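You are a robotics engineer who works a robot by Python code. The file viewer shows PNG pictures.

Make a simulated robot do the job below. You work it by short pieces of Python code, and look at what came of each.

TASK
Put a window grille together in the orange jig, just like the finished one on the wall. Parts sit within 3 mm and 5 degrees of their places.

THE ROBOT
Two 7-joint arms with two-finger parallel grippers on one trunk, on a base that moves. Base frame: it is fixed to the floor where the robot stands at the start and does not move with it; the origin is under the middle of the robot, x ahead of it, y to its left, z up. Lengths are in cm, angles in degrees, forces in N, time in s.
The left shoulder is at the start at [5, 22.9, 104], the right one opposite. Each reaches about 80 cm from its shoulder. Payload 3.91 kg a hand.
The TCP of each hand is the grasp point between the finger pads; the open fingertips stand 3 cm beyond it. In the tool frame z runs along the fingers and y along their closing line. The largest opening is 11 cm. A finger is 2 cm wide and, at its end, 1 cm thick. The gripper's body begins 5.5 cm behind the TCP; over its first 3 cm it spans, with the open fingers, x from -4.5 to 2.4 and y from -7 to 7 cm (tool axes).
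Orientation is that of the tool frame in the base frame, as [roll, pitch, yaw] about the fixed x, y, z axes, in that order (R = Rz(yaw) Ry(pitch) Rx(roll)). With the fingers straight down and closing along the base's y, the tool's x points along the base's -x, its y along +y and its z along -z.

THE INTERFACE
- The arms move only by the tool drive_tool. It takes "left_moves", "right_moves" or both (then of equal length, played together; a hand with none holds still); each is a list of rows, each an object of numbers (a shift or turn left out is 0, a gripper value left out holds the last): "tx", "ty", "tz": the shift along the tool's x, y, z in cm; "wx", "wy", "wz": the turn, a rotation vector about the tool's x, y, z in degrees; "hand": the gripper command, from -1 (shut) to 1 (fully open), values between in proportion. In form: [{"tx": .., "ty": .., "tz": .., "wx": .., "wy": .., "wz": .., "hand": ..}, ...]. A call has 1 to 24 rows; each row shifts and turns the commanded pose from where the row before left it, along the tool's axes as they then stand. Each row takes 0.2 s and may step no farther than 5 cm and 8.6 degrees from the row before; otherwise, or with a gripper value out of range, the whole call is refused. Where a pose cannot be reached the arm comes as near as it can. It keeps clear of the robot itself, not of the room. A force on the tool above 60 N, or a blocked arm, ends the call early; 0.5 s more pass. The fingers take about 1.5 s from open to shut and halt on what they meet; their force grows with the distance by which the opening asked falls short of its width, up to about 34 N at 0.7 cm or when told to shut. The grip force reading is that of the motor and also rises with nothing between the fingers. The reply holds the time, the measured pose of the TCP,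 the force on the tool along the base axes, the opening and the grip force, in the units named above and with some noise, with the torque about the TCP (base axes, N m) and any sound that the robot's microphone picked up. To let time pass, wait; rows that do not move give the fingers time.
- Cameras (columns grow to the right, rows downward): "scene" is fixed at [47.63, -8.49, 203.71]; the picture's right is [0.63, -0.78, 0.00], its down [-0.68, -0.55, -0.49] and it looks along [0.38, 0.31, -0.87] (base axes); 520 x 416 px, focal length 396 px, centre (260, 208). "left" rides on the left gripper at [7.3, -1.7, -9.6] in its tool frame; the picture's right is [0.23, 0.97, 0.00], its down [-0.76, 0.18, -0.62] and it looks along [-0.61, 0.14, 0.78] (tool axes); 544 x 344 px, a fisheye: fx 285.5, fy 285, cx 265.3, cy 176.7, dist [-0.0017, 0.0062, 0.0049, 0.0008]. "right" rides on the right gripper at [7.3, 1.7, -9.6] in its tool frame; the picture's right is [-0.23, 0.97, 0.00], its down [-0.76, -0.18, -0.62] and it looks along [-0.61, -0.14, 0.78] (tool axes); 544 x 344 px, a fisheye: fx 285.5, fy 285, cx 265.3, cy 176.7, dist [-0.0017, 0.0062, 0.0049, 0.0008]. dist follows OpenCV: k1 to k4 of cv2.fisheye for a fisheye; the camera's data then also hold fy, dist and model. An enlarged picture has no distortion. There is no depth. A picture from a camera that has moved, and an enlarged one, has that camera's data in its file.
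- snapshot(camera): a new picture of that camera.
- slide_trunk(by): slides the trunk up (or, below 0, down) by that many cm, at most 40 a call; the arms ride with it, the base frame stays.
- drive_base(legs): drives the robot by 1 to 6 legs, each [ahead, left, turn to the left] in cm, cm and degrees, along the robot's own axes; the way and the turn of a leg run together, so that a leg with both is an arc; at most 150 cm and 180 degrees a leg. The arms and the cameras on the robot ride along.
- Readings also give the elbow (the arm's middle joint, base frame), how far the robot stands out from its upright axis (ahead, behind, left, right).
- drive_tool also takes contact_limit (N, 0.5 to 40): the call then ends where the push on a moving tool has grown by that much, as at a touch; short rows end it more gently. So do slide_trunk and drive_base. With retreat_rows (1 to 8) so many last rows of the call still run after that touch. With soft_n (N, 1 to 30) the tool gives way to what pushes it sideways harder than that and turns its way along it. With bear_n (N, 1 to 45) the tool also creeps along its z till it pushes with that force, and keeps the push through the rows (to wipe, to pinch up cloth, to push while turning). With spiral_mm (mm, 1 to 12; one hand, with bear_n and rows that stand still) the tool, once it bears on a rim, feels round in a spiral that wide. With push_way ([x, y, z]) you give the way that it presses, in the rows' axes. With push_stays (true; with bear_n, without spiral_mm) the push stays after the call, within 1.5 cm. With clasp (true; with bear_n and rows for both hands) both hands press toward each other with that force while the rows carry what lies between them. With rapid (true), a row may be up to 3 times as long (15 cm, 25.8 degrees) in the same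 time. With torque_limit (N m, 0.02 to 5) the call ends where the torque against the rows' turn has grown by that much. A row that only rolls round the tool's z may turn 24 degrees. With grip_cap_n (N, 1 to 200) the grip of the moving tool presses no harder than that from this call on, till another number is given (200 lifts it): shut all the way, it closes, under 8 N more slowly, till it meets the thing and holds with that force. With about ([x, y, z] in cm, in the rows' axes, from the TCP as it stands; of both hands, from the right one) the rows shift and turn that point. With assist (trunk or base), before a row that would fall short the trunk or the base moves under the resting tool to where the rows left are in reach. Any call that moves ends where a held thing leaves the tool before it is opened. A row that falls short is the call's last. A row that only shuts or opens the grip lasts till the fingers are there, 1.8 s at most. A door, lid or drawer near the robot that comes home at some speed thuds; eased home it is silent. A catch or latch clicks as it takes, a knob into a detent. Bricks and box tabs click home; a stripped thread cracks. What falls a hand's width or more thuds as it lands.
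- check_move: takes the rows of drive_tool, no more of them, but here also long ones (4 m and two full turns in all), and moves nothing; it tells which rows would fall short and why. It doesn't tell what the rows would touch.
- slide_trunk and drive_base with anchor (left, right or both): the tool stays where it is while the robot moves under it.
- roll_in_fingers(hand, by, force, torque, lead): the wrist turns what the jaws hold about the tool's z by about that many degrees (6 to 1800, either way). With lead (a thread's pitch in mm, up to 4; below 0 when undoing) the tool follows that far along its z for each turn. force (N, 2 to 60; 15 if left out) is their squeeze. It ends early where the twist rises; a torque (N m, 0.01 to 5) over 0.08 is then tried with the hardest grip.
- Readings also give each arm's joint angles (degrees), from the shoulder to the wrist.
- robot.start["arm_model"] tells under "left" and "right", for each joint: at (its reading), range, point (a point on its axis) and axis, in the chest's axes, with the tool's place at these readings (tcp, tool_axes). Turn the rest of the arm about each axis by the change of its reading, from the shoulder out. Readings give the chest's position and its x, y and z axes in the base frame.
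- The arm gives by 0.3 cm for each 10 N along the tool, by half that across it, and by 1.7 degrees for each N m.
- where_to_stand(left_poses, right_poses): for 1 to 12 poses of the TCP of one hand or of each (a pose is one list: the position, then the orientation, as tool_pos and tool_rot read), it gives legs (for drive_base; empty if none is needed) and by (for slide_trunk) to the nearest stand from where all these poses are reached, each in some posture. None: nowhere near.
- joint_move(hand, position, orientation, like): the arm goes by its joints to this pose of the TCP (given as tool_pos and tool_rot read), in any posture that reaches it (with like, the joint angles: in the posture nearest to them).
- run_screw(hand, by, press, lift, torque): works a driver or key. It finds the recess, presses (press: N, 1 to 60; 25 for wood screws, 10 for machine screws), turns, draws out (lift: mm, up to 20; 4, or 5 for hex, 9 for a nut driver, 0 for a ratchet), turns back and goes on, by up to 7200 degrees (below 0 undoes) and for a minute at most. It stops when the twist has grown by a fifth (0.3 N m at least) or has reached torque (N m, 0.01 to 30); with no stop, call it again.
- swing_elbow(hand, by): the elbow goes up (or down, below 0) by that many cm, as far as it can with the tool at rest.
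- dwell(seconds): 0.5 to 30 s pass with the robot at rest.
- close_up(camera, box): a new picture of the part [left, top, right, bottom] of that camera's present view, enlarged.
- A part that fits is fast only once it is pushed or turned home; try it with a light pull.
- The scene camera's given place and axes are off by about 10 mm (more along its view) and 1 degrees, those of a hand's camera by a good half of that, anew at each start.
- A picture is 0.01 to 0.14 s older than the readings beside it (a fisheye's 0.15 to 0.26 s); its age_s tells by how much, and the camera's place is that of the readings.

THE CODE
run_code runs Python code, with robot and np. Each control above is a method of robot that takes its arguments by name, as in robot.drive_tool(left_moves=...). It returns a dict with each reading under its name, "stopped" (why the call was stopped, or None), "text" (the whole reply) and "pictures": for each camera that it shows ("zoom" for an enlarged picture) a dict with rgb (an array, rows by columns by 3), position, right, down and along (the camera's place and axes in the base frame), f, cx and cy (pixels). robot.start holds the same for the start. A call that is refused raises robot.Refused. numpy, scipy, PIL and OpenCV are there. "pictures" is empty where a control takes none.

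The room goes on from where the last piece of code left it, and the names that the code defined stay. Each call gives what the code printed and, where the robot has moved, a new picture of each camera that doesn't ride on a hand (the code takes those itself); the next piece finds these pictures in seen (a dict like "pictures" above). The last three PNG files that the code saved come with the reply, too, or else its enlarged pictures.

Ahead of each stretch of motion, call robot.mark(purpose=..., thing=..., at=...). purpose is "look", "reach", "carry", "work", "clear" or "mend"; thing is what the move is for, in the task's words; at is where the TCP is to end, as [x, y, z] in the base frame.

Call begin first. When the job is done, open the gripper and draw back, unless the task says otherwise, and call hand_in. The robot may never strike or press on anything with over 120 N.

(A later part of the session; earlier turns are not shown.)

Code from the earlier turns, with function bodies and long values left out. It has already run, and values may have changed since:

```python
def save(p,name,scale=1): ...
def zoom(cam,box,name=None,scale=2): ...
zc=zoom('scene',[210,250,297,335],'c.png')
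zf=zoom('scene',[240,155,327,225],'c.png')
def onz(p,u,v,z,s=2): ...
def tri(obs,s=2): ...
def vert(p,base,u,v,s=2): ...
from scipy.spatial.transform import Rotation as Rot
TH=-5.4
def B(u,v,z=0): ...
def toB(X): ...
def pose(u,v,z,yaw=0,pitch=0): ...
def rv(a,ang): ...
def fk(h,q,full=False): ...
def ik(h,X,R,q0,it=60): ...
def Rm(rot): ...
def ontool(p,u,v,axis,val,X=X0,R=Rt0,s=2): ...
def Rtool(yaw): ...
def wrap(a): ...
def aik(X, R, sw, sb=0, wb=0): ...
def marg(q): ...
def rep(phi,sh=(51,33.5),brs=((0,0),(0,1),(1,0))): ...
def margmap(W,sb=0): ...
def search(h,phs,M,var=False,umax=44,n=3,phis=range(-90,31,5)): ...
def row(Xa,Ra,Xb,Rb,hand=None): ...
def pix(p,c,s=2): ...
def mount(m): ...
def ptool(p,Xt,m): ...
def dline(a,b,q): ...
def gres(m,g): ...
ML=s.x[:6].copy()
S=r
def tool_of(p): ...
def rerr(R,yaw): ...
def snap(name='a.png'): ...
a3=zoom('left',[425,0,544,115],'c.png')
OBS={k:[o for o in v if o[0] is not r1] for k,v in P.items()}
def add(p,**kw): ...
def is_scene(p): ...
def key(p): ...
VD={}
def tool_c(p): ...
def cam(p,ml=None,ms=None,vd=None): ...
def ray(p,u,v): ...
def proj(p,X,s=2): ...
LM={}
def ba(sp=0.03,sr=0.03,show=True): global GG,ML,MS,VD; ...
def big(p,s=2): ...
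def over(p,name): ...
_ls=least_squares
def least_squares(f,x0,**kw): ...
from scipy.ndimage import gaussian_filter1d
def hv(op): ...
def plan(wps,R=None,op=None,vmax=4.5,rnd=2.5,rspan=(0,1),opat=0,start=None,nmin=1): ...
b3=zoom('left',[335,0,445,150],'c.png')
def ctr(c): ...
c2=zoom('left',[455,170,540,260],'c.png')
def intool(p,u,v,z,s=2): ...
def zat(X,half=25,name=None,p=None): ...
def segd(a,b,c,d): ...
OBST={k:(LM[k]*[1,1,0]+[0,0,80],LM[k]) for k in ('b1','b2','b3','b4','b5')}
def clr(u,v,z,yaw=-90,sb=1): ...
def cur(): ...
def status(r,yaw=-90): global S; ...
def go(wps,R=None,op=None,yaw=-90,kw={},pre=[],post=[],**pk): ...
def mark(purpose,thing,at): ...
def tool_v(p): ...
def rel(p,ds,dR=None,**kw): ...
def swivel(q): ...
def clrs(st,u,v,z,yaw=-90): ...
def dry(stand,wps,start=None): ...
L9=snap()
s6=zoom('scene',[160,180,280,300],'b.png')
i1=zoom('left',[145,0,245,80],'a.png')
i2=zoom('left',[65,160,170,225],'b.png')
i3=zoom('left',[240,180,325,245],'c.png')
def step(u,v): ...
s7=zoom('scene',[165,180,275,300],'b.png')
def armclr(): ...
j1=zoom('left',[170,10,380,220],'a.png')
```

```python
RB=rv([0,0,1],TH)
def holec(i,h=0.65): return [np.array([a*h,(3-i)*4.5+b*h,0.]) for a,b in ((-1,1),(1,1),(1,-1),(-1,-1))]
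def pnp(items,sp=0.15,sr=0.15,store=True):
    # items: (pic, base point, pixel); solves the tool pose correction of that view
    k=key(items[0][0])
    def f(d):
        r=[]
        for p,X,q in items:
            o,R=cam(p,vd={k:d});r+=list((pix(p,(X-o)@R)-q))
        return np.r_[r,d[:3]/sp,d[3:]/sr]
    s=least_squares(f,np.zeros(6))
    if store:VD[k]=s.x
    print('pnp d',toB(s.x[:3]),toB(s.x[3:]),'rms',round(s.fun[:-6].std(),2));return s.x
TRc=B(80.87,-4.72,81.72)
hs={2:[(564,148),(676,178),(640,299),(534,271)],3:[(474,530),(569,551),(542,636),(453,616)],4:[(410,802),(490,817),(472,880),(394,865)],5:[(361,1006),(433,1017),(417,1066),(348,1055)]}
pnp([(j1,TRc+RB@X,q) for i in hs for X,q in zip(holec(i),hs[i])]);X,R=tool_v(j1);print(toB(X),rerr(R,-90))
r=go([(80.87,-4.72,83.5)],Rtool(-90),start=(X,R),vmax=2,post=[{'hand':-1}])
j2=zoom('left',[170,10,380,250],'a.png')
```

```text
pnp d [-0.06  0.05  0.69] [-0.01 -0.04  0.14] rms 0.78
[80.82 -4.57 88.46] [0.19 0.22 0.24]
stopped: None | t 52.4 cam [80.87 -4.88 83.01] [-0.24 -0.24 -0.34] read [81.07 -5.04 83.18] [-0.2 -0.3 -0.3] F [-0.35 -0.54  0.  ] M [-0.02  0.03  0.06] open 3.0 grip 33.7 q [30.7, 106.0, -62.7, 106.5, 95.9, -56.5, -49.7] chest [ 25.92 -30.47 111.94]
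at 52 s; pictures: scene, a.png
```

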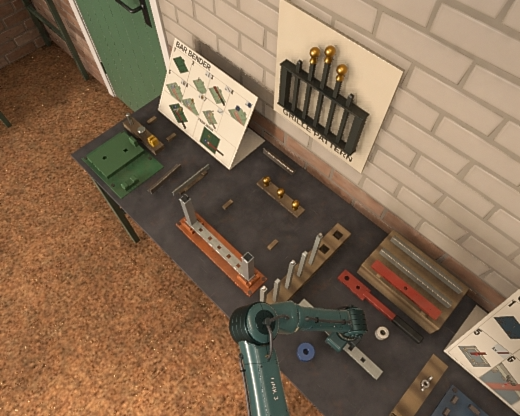

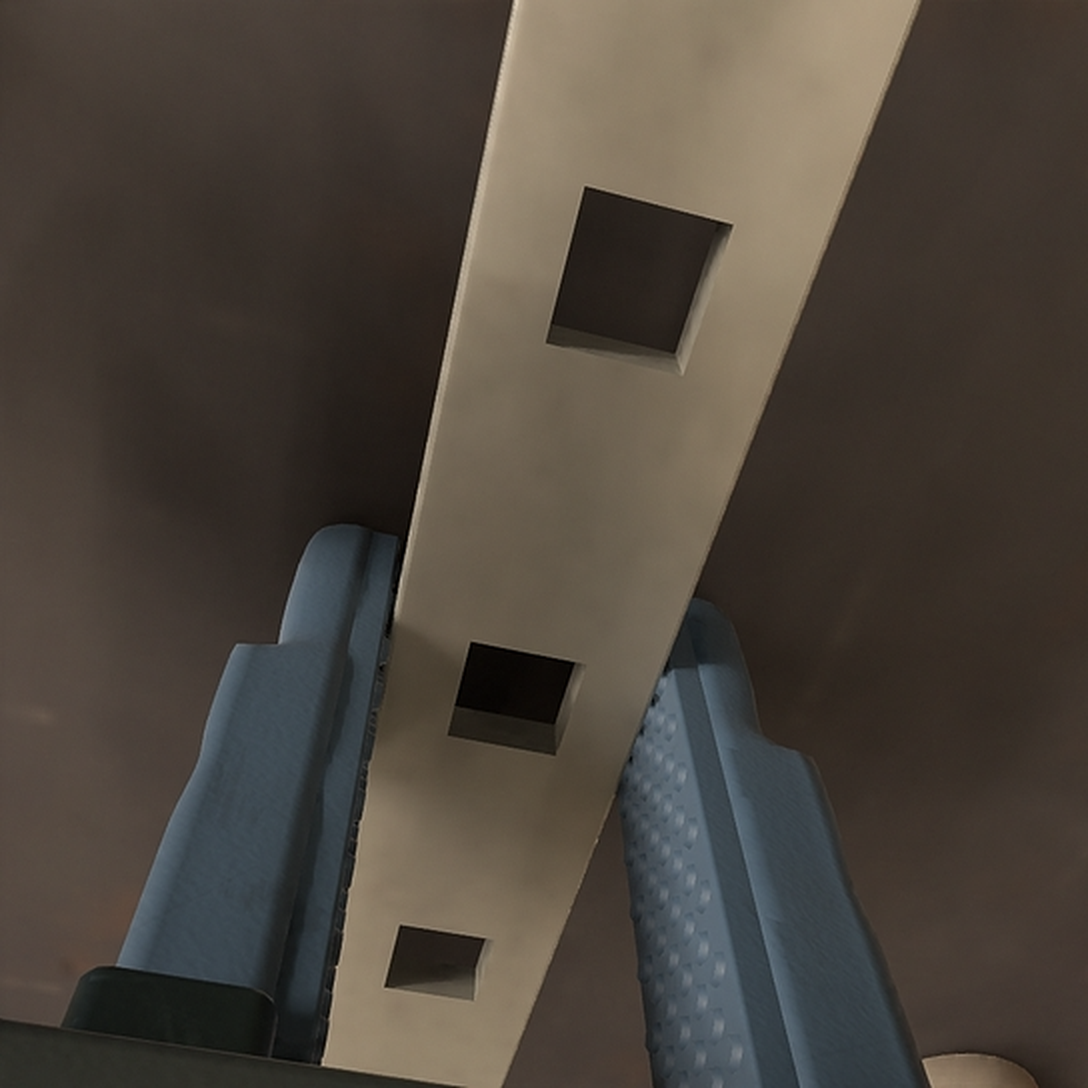

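```python
RT90=RB.T@Rtool(-90)
def railintool(p,hs):
    f=lambda x:np.concatenate([ptool(p,x[:3]+Rot.from_rotvec(np.radians(x[3:])).as_matrix()@RT90.T@X,ML)-q for i in hs for X,q in zip(holec(i),hs[i])]+[x[3:]/0.5])
    s=least_squares(f,[0,0,1.5,0,0,0]);print('rail in tool',s.x,'rms',s.fun.std());return s.x
hs={2:[(584,186),(734,224),(683,374),(546,342)],3:[(470,642),(586,663),(556,755),(447,735)],4:[(399,925),(492,937),(473,1001),(384,986)]}
rit=railintool(j2,hs)
mark('carry','top rail onto the two posts',(75.5,40.8,100.3))
b=toB(cur()[0])
r=go([(b[0],b[1],110.5)],Rtool(-90),rspan=(0.2,1))
r=robot.slide_trunk(by=4.5);status(r)
j3=zoom('left',[170,10,380,250],'a.png');s8=zoom('scene',[270,240,440,390],'b.png')
```

```text
rail in tool [ 0.15  0.01  1.32  0.62  0.15 -0.01] rms 0.9296194795886534
stopped: None | t 54.7 cam [ 80.91  -4.91 110.41] [0.17 0.08 0.14] read [ 80.86  -5.05 110.51] [0.1 0.1 0.1] F [-0.25  0.48 -5.3 ] M [-0.03 -0.   -0.01] open 3.0 grip 33.9 q [34.2, 120.1, -26.2, 100.2, 116.3, -96.6, -55.5] chest [ 25.96 -30.43 111.94]
stopped: None | t 55.8 cam [ 80.87  -4.95 114.8 ] [0.2  0.1  0.13] read [ 81.    -5.09 114.97] [0.1 0.  0.1] F [ 0.33 -0.27 -4.1 ] M [ 0.02 -0.01  0.03] open 3.0 grip 34.4 q [34.4, 119.9, -26.3, 100.3, 116.1, -96.5, -55.4] chest [ 25.85 -30.36 116.6 ]
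at 56 s; pictures: scene, a.png, b.png
```

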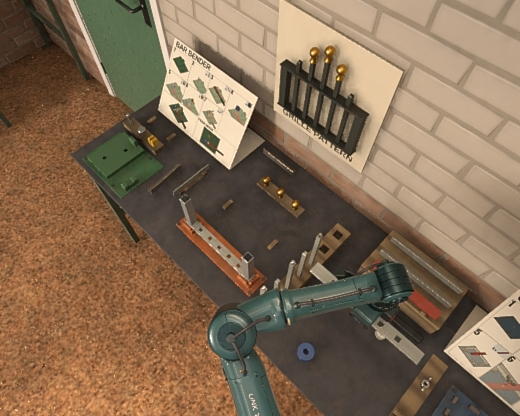

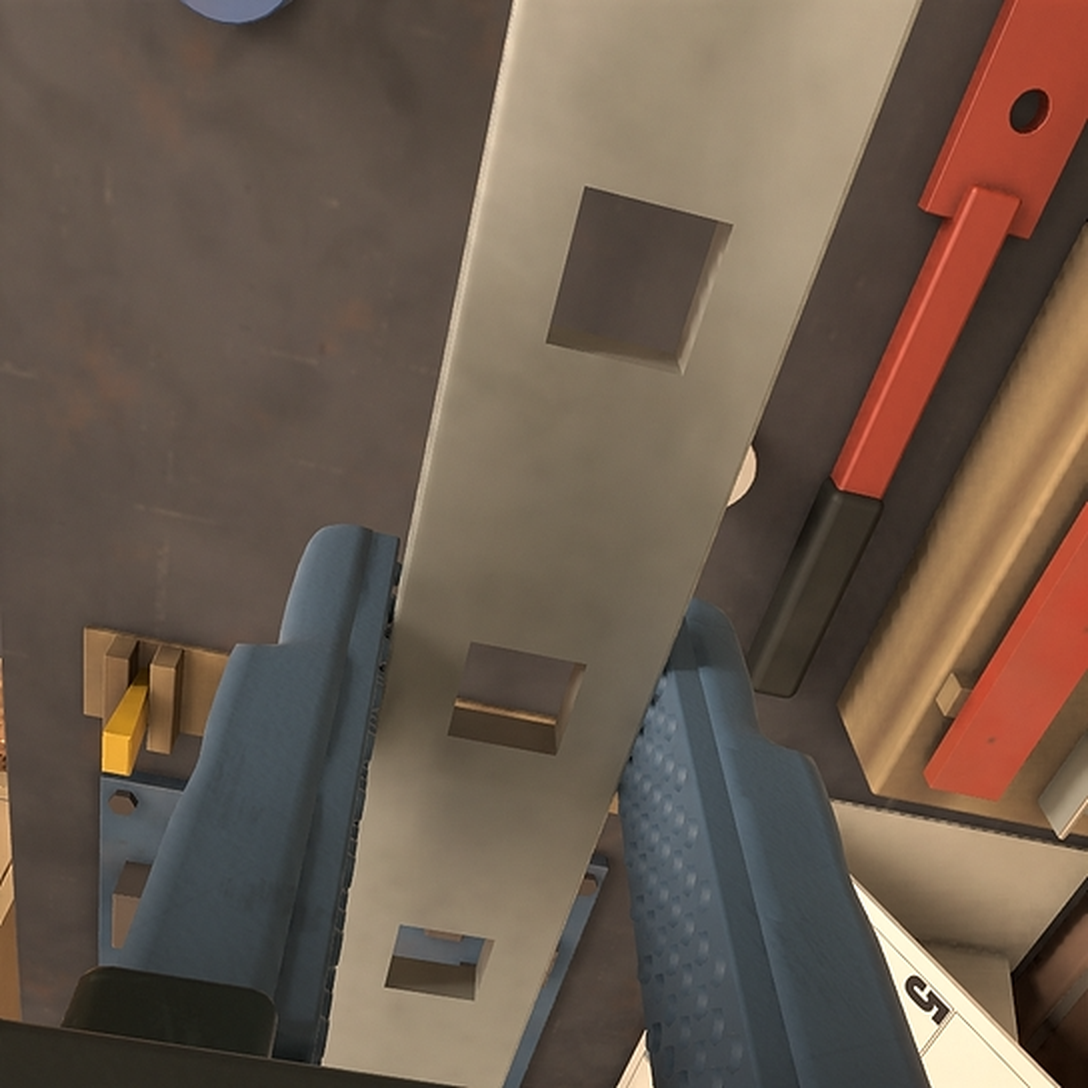

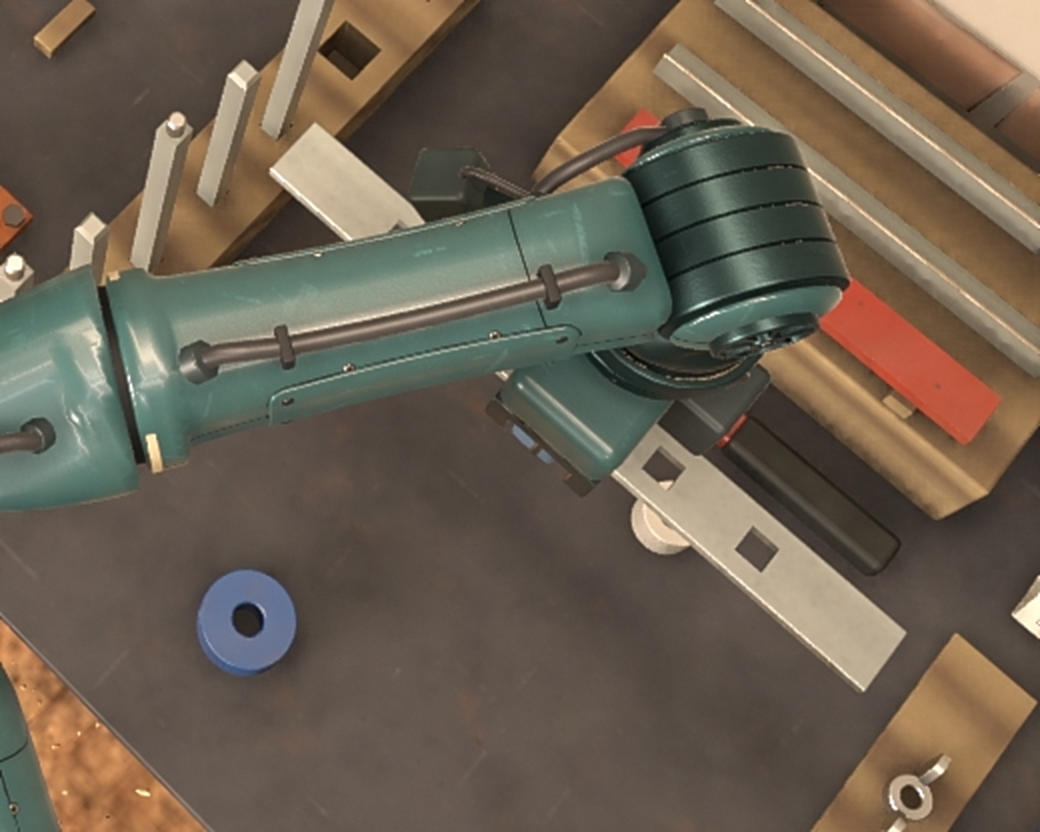

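```python
r=step(22.5,4)
def Rerr(e,yaw=-90): return Rot.from_rotvec(np.radians(B(*e))).as_matrix()@Rtool(yaw)
STILL=[{},{}]
r=go([(75.5,40.87,112),(75.5,40.87,102.3)],Rerr((-0.2,0,0)),vmax=3.5,rnd=2,post=[{'tx':0.0},{'tx':0.0}]);armclr()
L11=snap();s9=zoom('scene',[165,180,275,300],'b.png')
```

```text
stopped: None | t 58.7 cam [ 77.8   29.3  114.88] [ 0.23 -0.05  0.18] read [ 77.78  29.28 115.  ] [0.2 0.  0.1] F [-0.92 -0.89 -4.4 ] M [0.01 0.02 0.01] open 3.0 grip 34.2 q [34.2, 119.9, -26.2, 100.2, 116.1, -96.6, -55.5] chest [ 22.72   3.93 116.59]
elbow [ 52.35  44.62 129.62]
stopped: None | t 60.9 cam [ 75.33  41.06 102.2 ] [-0.07 -0.07 -0.05] read [ 75.32  41.01 102.38] [-0.1 -0.1  0. ] F [ 0.06 -0.6  -4.7 ] M [-0.02 -0.02 -0.01] open 3.0 grip 33.4 q [54.3, 126.0, -68.1, 102.5, 108.3, -78.0, -73.4] chest [ 22.66   4.04 116.64]
   {'left_mean force': [-0.29, -0.34, -5.01], 'right_mean force': [0.05, -0.24, 0.18]}
swivel 69 elbow [ 46.52  47.69 126.99] {'b1': np.float64(28.5), 'b2': np.float64(31.5), 'b3': np.float64(30.1), 'b4': np.float64(33.5), 'b5': np.float64(33.8)}
at 61 s; pictures: scene, a.png, b.png
```

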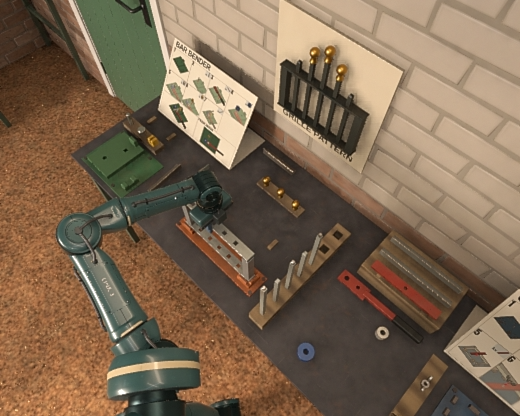

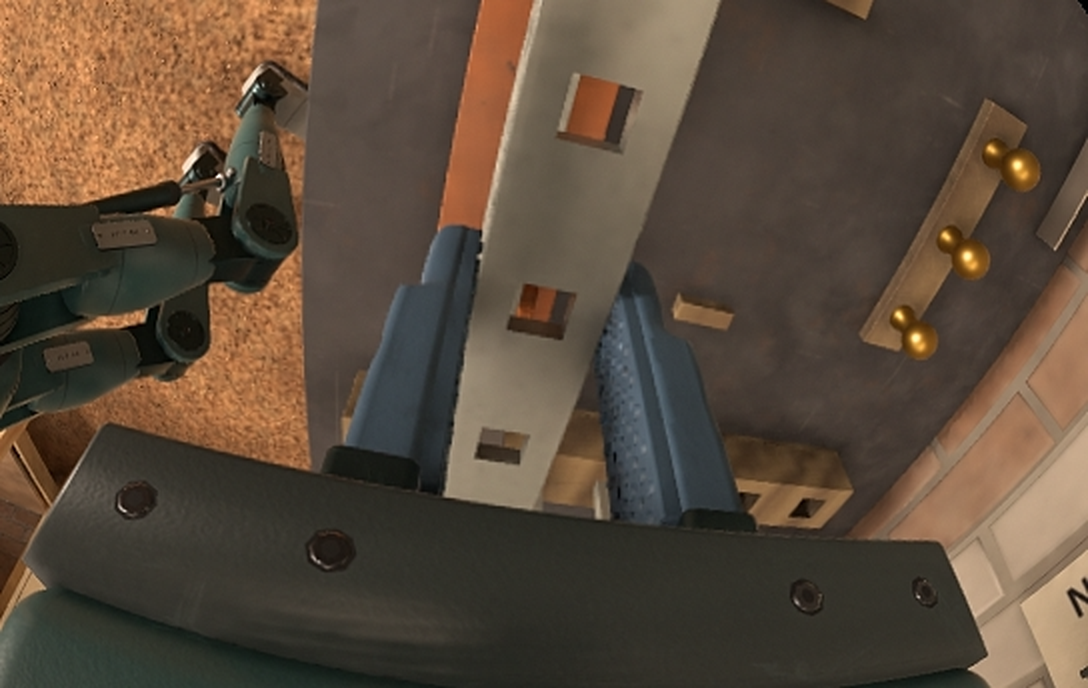

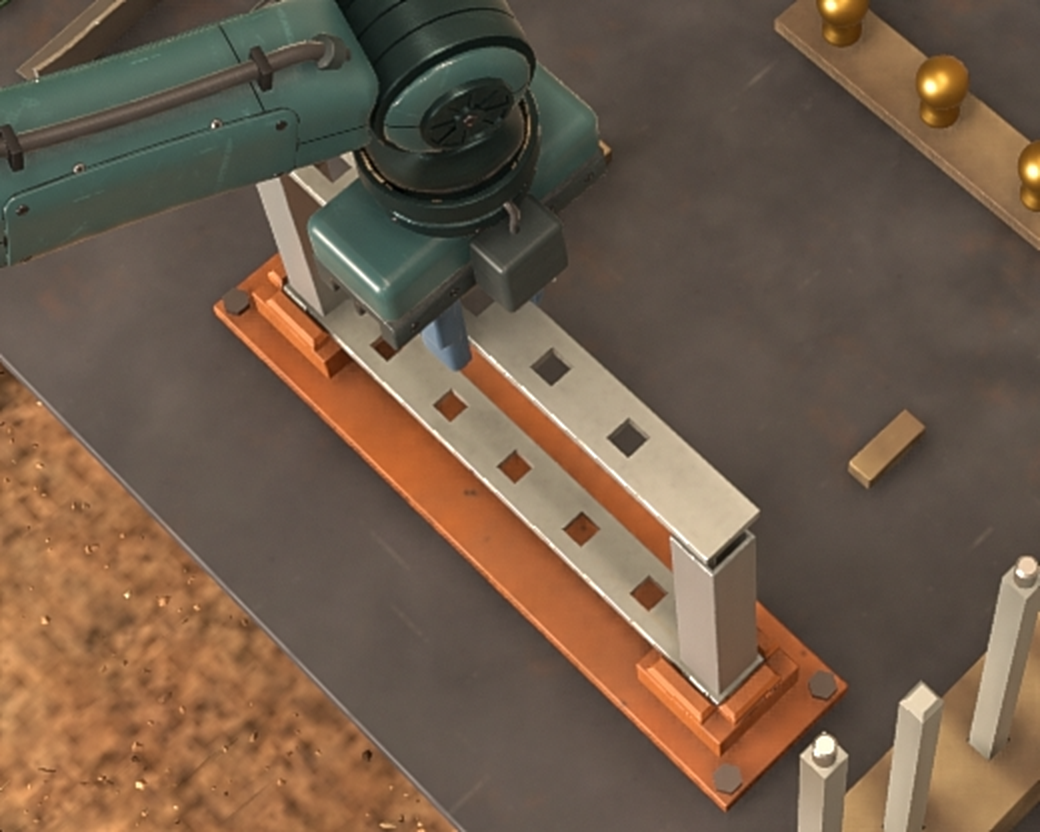

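```python
from scipy.ndimage import map_coordinates
def samp(p,uv):
    im=np.asarray(p['rgb']).astype(float);uv=(np.asarray(uv)+0.5)/2-0.5
    return np.stack([map_coordinates(im[...,c],[uv[...,1],uv[...,0]],order=1,mode='nearest') for c in range(3)],-1)
def sphere(p,X,r=1.3,span=0.25):
    o,R=cam(p);c=(X-o)@R;D=np.linalg.norm(c);d=c/D;al=np.arcsin(r/D)
    for sp in (span,0.08):
        e1=np.cross(d,[0,1,0]);e1/=np.linalg.norm(e1);e2=np.cross(d,e1);ph=np.linspace(0,2*np.pi,90,endpoint=False);aa=al*np.linspace(1-sp,1+sp,81)
        dirs=d*np.cos(aa)[None,:,None]+np.sin(aa)[None,:,None]*(np.cos(ph)[:,None,None]*e1+np.sin(ph)[:,None,None]*e2)
        v=samp(p,pix(p,dirs));g=(v[...,0]-v[...,2])/(v[...,0]+v[...,2]+10);g=-gaussian_filter1d(g,2,axis=1,order=1,mode='nearest');E=dirs[np.arange(90),g.argmax(1)]
        f=lambda x:(np.arccos(np.clip(E@((d+al*(x[0]*e1+x[1]*e2))/np.linalg.norm(d+al*(x[0]*e1+x[1]*e2))),-1,1))/al-x[2])
        s=_ls(f,[0,0,1.],loss='cauchy',f_scale=0.01);d=d+al*(s.x[0]*e1+s.x[1]*e2);d/=np.linalg.norm(d);al*=s.x[2]
    return tuple(pix(p,d)),round(D*np.sin(al),3),round(float((np.abs(s.fun)<0.02).mean()),2)
k1=zoom('left',[425,45,530,190]);k2=zoom('left',[215,2,330,120],'a.png')
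for n in ('f1','f2','f3'):
    OBS[n]=[]
    for p in (zf,b3,a3,k1)+((c2,) if n=='f2' else ()):
        q,rad,fr=sphere(p,LM[n]);print(n,np.array(q),rad,fr)
        if fr>0.6:OBS[n].append((p,*q))
print([toB(onz(s9,*q,100.9)) for q in [(550,366),(628,437),(709,561),(760,511)]])
```

```text
f1 [318.02 297.68] 1.334 0.72
f1 [685.21 344.83] 1.363 0.94
f1 [624.77 953.79] 1.289 0.53
f1 [744.31 389.73] 1.365 0.84
f2 [488.31 437.8 ] 1.335 0.81
f2 [480.26 714.95] 1.359 0.89
f2 [508.48 995.09] 1.252 0.41
f2 [452.73 703.54] 1.358 0.9
f2 [525.11 577.7 ] 1.381 0.91
f3 [664.73 583.05] 1.341 0.73
f3 [325.45 994.11] 1.351 0.9
f3 [ 400.16 1033.71] 1.285 0.42
f3 [234.1  937.93] 1.359 0.74
[array([ 75.4 ,  36.73, 100.9 ]), array([ 75.44,  32.19, 100.9 ]), array([ 73.98,  26.08, 100.9 ]), array([ 76.89,  26.14, 100.9 ])]
at 61 s; pictures: a.png
```

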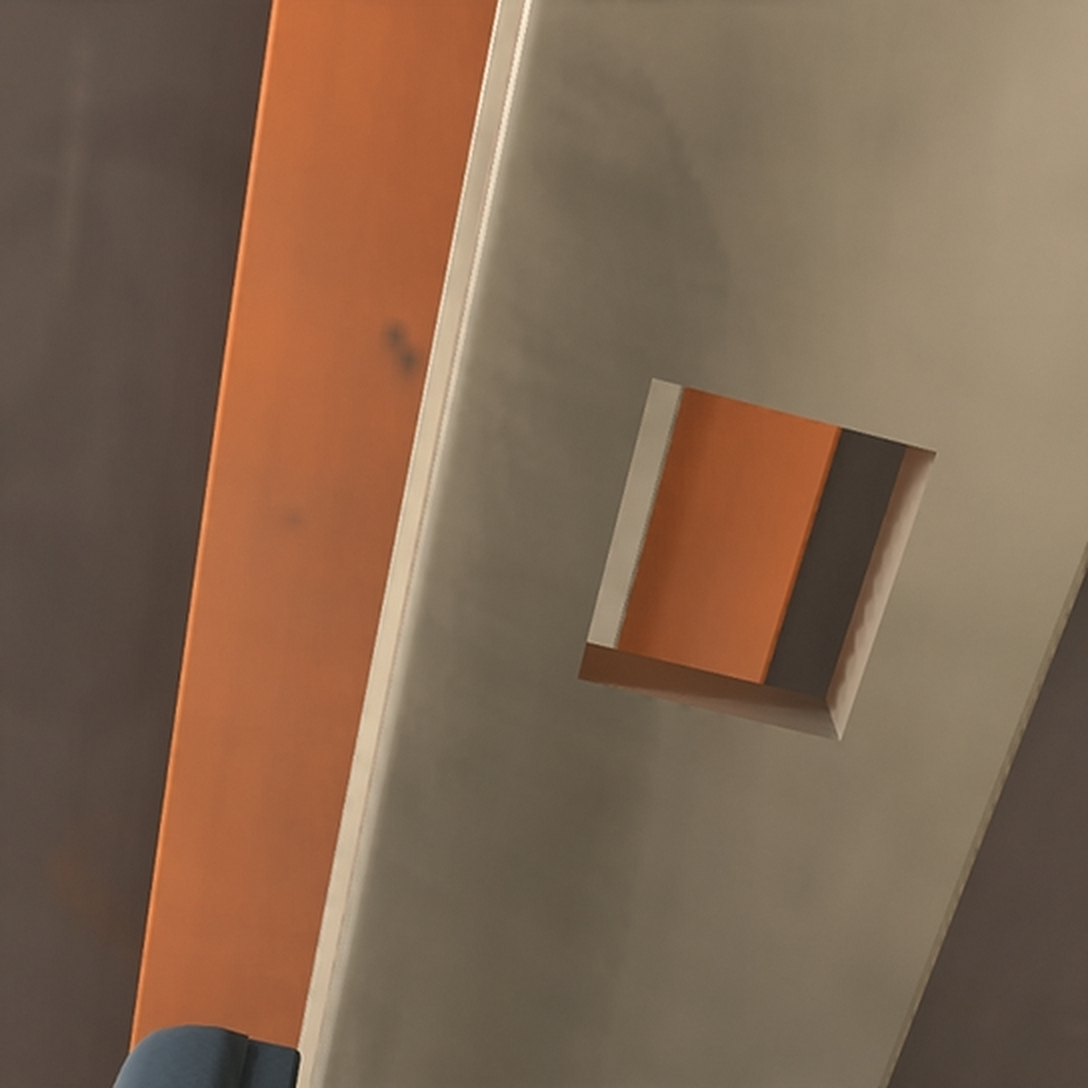

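```python
add(k2,spot=(401,349));ba(0.1,0.15,False);X,R=tool_v(k2);print('tool',toB(X),rerr(R,-90),'rail centre',toB(X+R@rit[:3]),{k:toB(LM[k]) for k in ('f1','f2','f3','pR','jH1','jH3','jH5')})
print('bottom rail edge',[toB(onz(k2,*q,83.27)) for q in [(498,0),(299,1040),(682,388),(616,647)]])
print([toB(onz(s9,*q,X[2]-1.32)) for q in [(550,366),(628,437),(709,561),(760,511)]])
```

```text
rms px 0.6635199881647557
ML [-0.32  0.02  0.7   0.61 -0.27  0.18] MS [-0.43  0.55 -1.   -0.6   0.13 -0.25] cost 52.385793026238254
[ 30.97  22.36 121.71] [-0.06 -0.05  0.04  0.02  0.04 -0.04]
[ 71.95  -4.13 129.72] [-0.07  0.    0.03 -0.09 -0.05 -0.06]
[ 77.85  41.23 111.79] [ 0.05 -0.06 -0.04 -0.04  0.01 -0.01]
[ 79.42  54.61 109.72] [ 0.07  0.03  0.02  0.03 -0.05 -0.02]
[ 85.01  21.31 109.65] [0.21 0.03 0.05 0.02 0.04 0.01]
[ 86.42  28.47 124.51] [-0.01 -0.03 -0.06 -0.   -0.02  0.02]
[ 91.59  40.2  115.49] [-0.09 -0.02 -0.08  0.05 -0.01 -0.06]
[92.1  39.98 93.18] [-0.07  0.04  0.04 -0.01 -0.02  0.07]
[105.35  13.45 110.02] [-0.02  0.05  0.01  0.01  0.04  0.06]
tool [ 75.39  41.   102.16] [-0.11 -0.07 -0.06] rail centre [ 75.4   41.15 100.84] {'f1': array([104.82,  47.97,  83.69]), 'f2': array([104.82,  40.98,  83.68]), 'f3': array([104.82,  33.99,  83.65]), 'pR': array([75.5 , 27.51, 98.31]), 'jH1': array([75.47, 50.12, 83.28]), 'jH3': array([75.45, 41.09, 83.26]), 'jH5': array([75.43, 32.06, 83.25])}
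bottom rail edge [array([73.95, 46.49, 83.27]), array([73.94, 34.04, 83.27]), array([76.92, 43.34, 83.27]), array([76.94, 40.31, 83.27])]
[array([ 75.4 ,  36.76, 100.84]), array([ 75.44,  32.21, 100.84]), array([ 73.98,  26.1 , 100.84]), array([ 76.9 ,  26.16, 100.84])]
at 61 s; pictures: none, as the robot has not moved
```

```python
r=rel(k2,[(0.08,-0.11,-0.5),(0.08,-0.11,-2.6)],vmax=0.35,rnd=0,kw=dict(contact_limit=16))
k3=zoom('left',[215,2,330,120],'a.png');s10=zoom('scene',[205,220,292,290],'b.png')
```

```text
stopped: None | t 63.0 cam [ 75.46  40.83 100.27] [-0.16 -0.21 -0.02] read [ 75.53  40.73 100.23] [-0.3 -0.2  0.1] F [-1.01  0.11  9.  ] M [ 0.    0.08 -0.01] open 3.0 grip 34.3 q [54.3, 124.8, -71.1, 102.8, 107.1, -74.7, -72.9] chest [ 22.51   3.81 116.57]
at 63 s; pictures: scene, a.png, b.png
```

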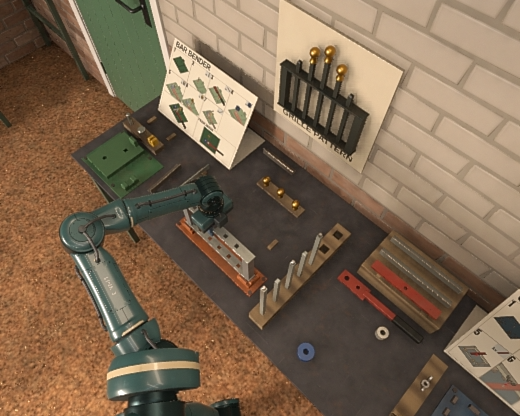

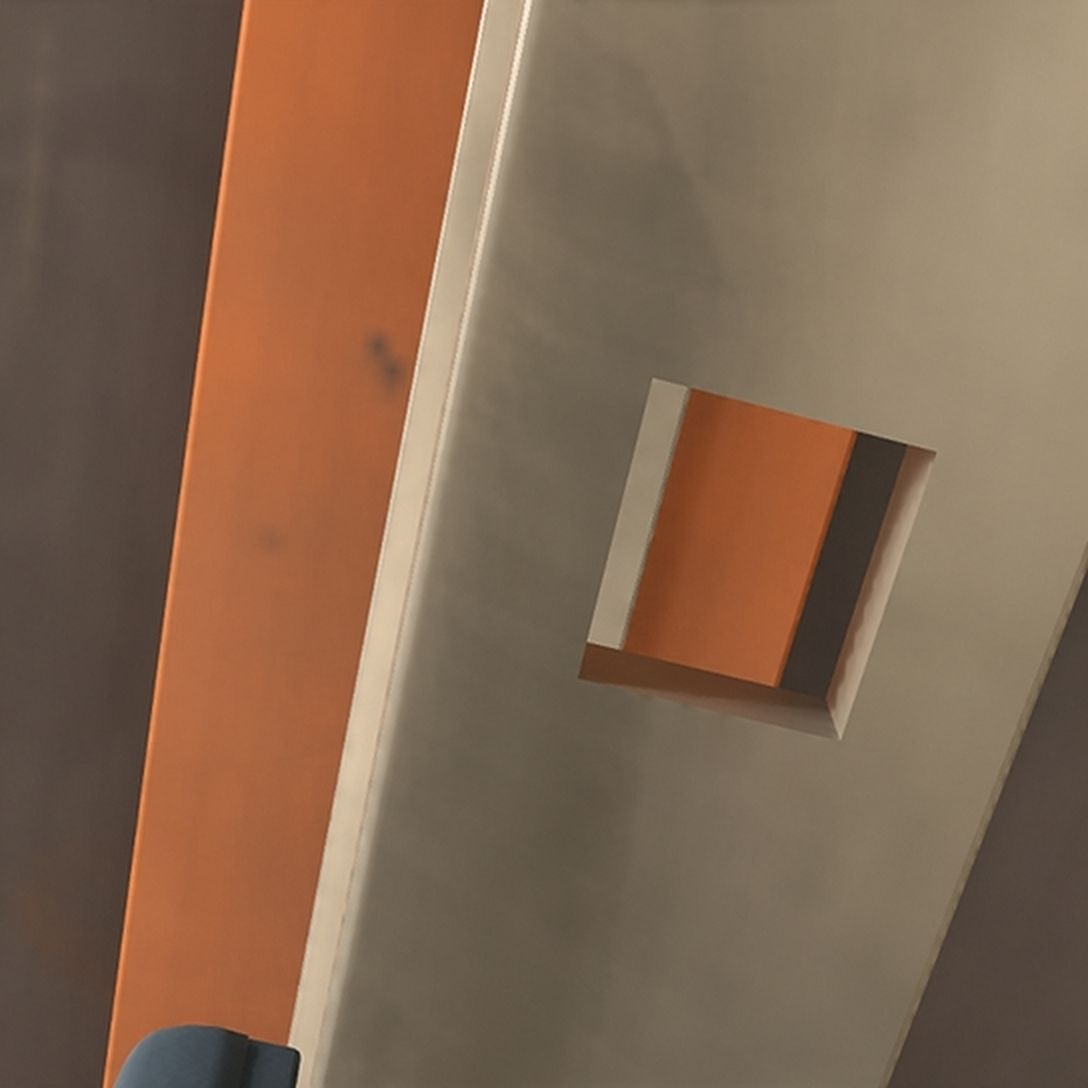

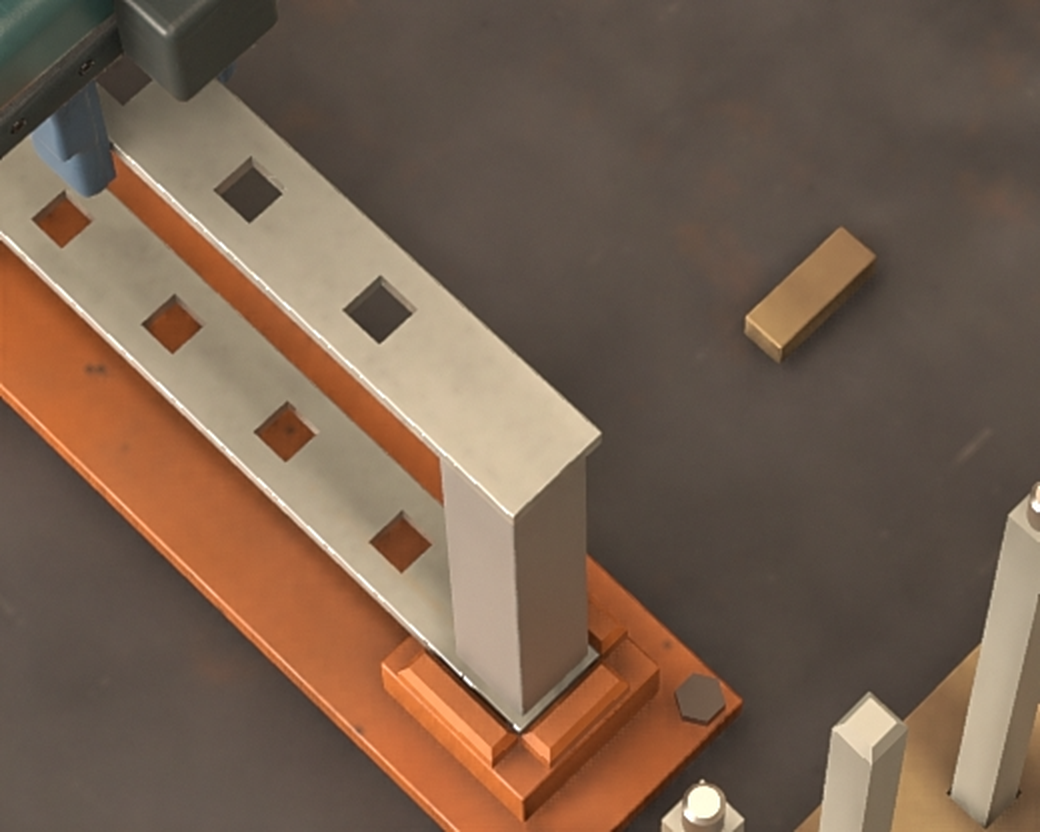

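```python
STILL=[{'tx':0.0},{'tx':0.0}]
mark('clear','top rail',(75.5,40.85,100.3))
r=robot.drive_tool(left_moves=[{'tz':-0.45},{'hand':hv(4.4)}]);status(r)
mark('reach','first short bar',(86.42,16.0,102))
r=go([(75.5,40.85,107),(86.42,24,111),(86.42,16.0,111),(86.42,16.0,107)],Rtool(-90),op=3.0,opat=0.3,rnd=2,post=STILL);armclr()
m1=zoom('left',[150,20,390,200],'a.png');s11=zoom('scene',[165,180,275,300],'b.png')
```

```text
stopped: None | t 63.7 cam [ 75.43  40.76 100.18] [-0.2  -0.25  0.08] read [ 75.4   40.85 100.12] [-0.3 -0.2  0.1] F [ 0.54 -0.45  0.1 ] M [ 0.05  0.   -0.01] open 4.4 grip 0.0 q [54.3, 124.8, -71.2, 102.9, 107.1, -74.6, -72.8] chest [ 22.77   3.98 116.55]
stopped: None | t 67.5 cam [ 86.38  15.96 106.94] [ 0.08  0.02 -0.26] read [ 86.52  15.8  107.12] [ 0.   0.1 -0.2] F [0.66 0.46 0.8 ] M [-0.01 -0.01 -0.03] open 3.0 grip 0.0 q [-26.5, 116.1, 21.1, 87.4, 113.7, -83.8, -45.3] chest [ 22.77   3.98 116.59]
   {'left_mean force': [0.07, -0.14, -0.07], 'right_mean force': [0.32, -0.01, -0.1]}
swivel 68 elbow [ 64.15  35.62 128.55] {'b1': np.float64(21.1), 'b2': np.float64(25.5), 'b3': np.float64(20.9), 'b4': np.float64(23.8), 'b5': np.float64(20.7)}
at 68 s; pictures: scene, a.png, b.png
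```

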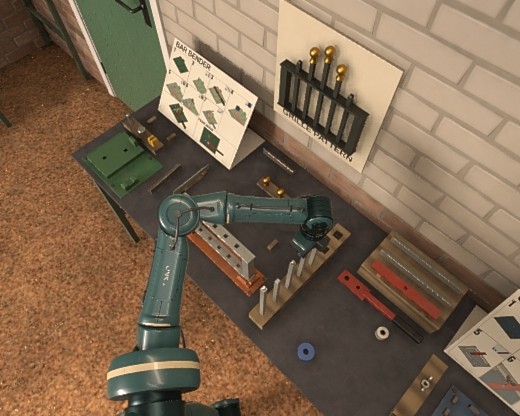

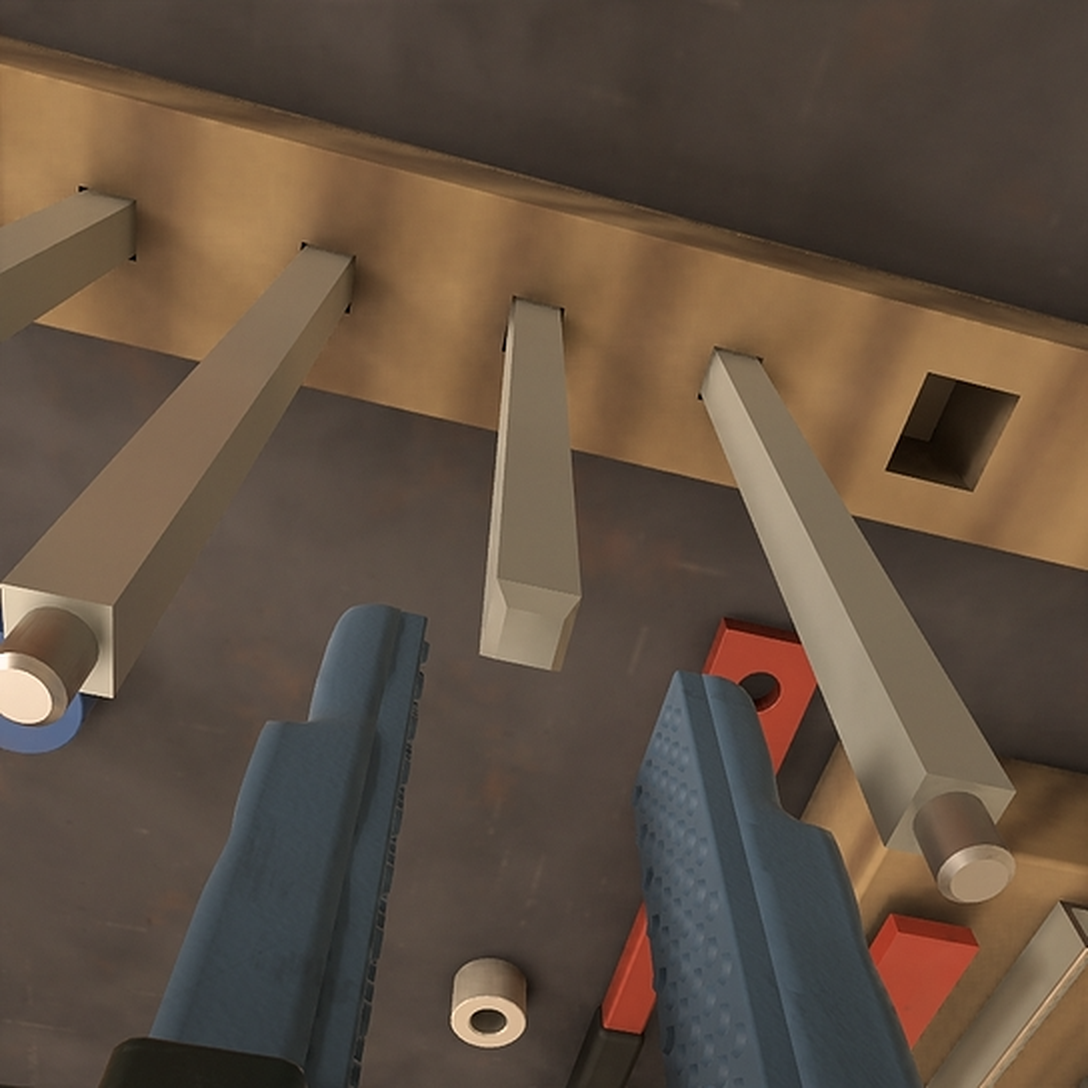

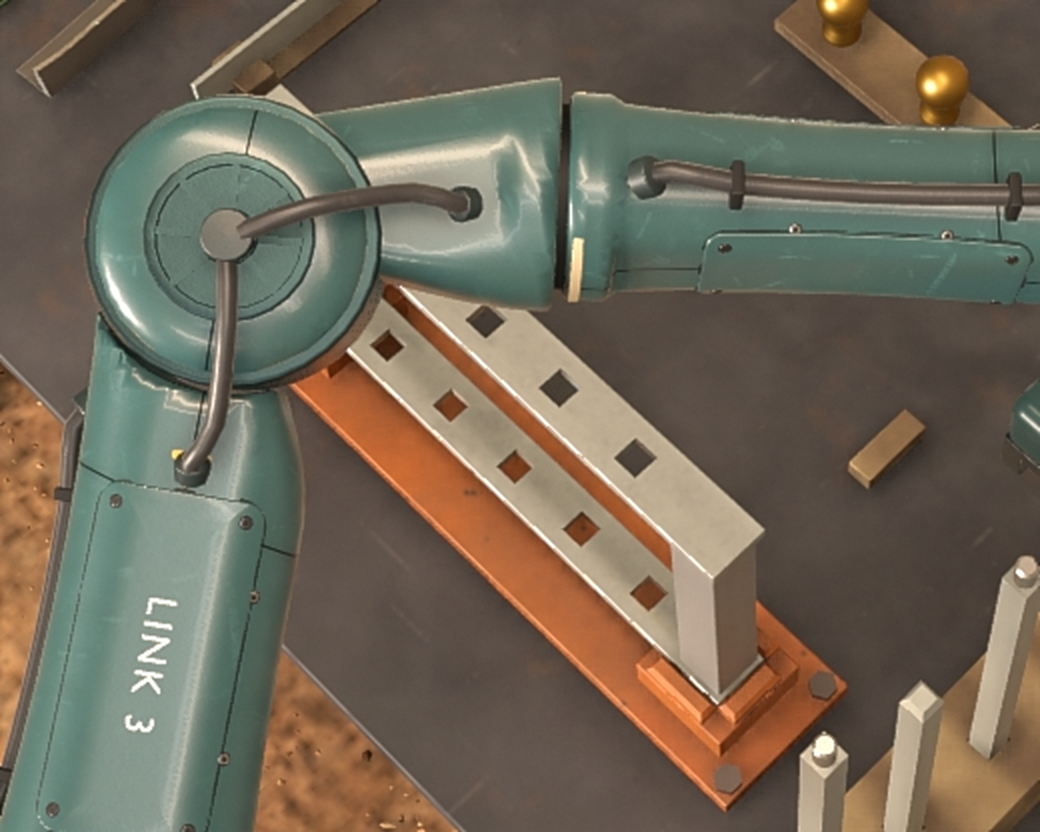

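```python
print([toB(onz(s11,*q,98.9)) for q in [(485,321),(559,387),(635,458)]])
pnp([(m1,LM[k],q) for k,q in dict(b4=ctr([(509,604),(566,615),(553,670),(497,659)]),b5=(980,880),b5NL=(928,774),white=(489,1020)).items()])
X,R=tool_v(m1);print(toB(X),rerr(R,-90),'b3',toB(onz(m1,24,696,105.89)))
r=go([(86.42,16.0,102.15)],Rtool(-90),start=(X,R),vmax=2,post=[{'hand':-1}])
m2=zoom('left',[200,20,350,200],'a.png')
```

```text
[array([75.44, 41.  , 98.9 ]), array([75.53, 36.56, 98.9 ]), array([75.52, 32.01, 98.9 ])]
pnp d [ 0.14 -0.08 -0.06] [-0.06  0.14  0.03] rms 0.67
[ 86.52  15.88 106.88] [ 0.02  0.17 -0.23] b3 [ 80.93  16.   105.89]
stopped: None | t 69.3 cam [ 86.29  16.08 102.17] [0.06 0.07 0.38] read [ 86.21  15.99 102.45] [0.1 0.  0.3] F [0.09 0.11 1.3 ] M [ 0.02 -0.01  0.02] open 1.18 grip 34.6 q [-30.2, 113.8, 19.5, 90.1, 110.9, -78.0, -43.5] chest [ 22.78   3.98 116.58]
at 69 s; pictures: scene, a.png
```

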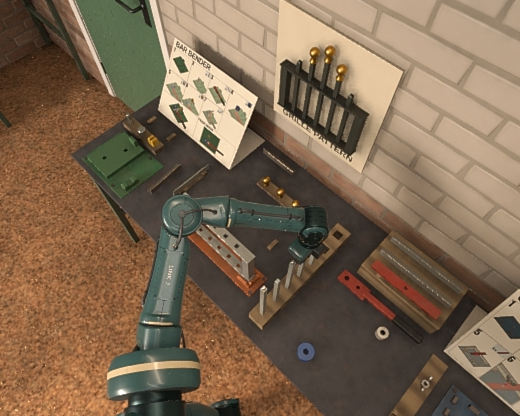

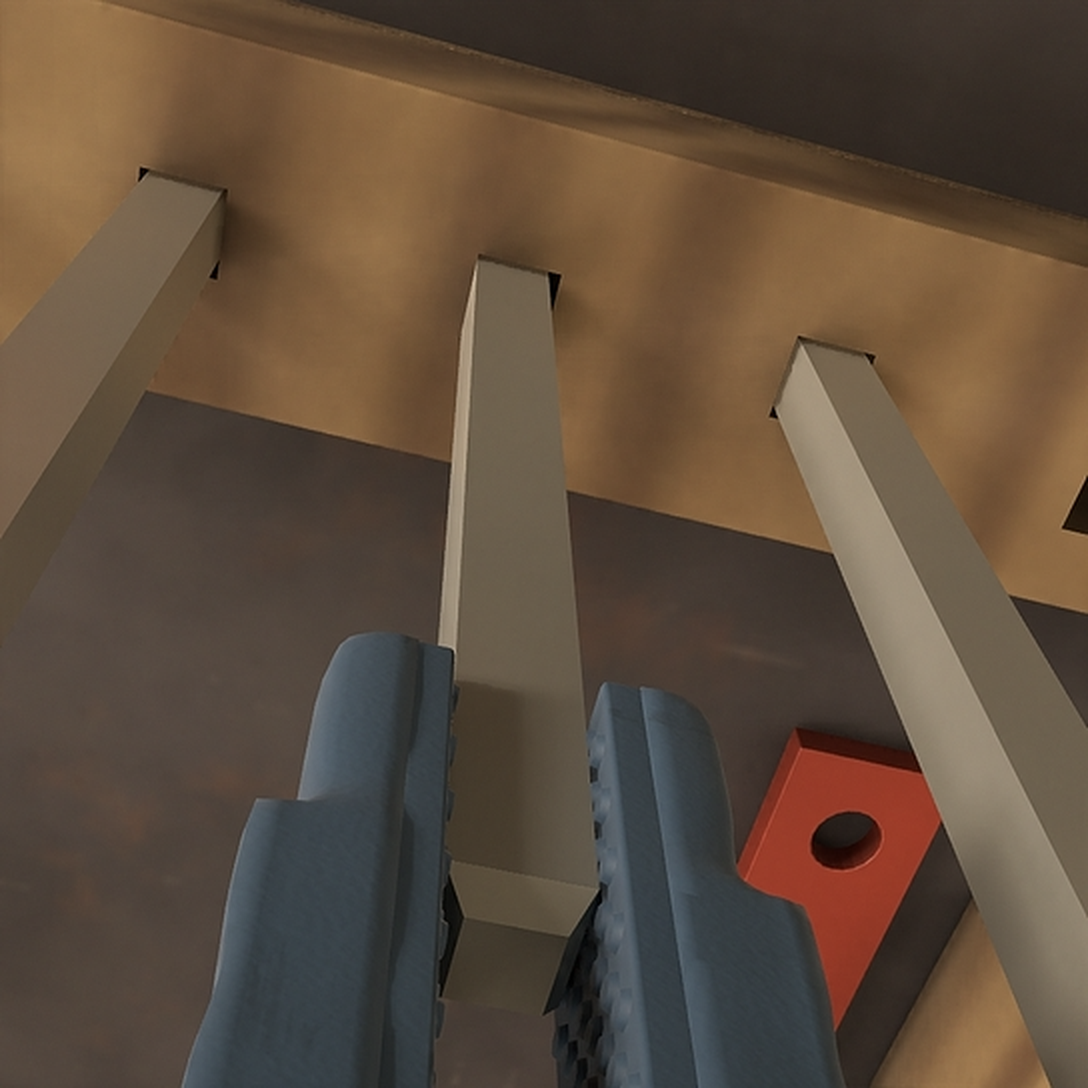

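```python
RE=Rerr((0.05,0.05,0.18))
def go(wps,R=None,op=None,yaw=-90,kw={},pre=[],post=[],start=None,**pk):
    global RE
    X=(start or cur())[0];R=RE if R is None else R
    rows=pre+plan(wps,R,op,start=(X,RE),**pk)+post;assert len(rows)<=24,len(rows)
    c=robot.check_move(left_moves=rows)['text']
    if 'every row' not in c: raise RuntimeError(c)
    r=robot.drive_tool(left_moves=rows,**kw);status(r,yaw)
    RE=Rot.from_matrix([R,cur()[1]]).mean([0.65,0.35]).as_matrix();return r
HV={i:41.03+(3-i)*4.5 for i in range(1,6)};HU=75.5
mark('carry','first short bar through the right outer holes of both rails',(HU,HV[5],102.7))
b=toB(cur()[0])
r=go([(b[0],b[1],113),(85,28,123),(HU,HV[5],124),(HU,HV[5],121.6)],Rtool(-90),rnd=1.8,rspan=(0.25,0.8),vmax=4,post=STILL);armclr()
n1=zoom('left',[235,2,320,80],'a.png');s12=zoom('scene',[195,195,295,295],'b.png');L12=snap('c.png')
```

```text
stopped: None | t 72.2 cam [ 75.62  32.04 121.64] [ 0.18 -0.17 -0.31] read [ 75.54  31.85 121.68] [ 0.2 -0.2 -0.2] F [-0.84 -0.68 -2.1 ] M [0.01 0.01 0.01] open 1.17 grip 33.6 q [33.5, 128.9, -23.0, 94.7, 123.5, -102.1, -62.8] chest [ 22.73   4.06 116.61]
   {'left_mean force': [-0.13, 0.04, -3.0], 'right_mean force': [0.27, 0.03, -0.3]}
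swivel 76 elbow [ 48.99  43.85 133.35] {'b1': np.float64(30.3), 'b2': np.float64(37.7), 'b3': np.float64(38.8), 'b4': np.float64(43.1), 'b5': np.float64(41.6)}
at 72 s; pictures: scene, a.png, b.png, c.png
```

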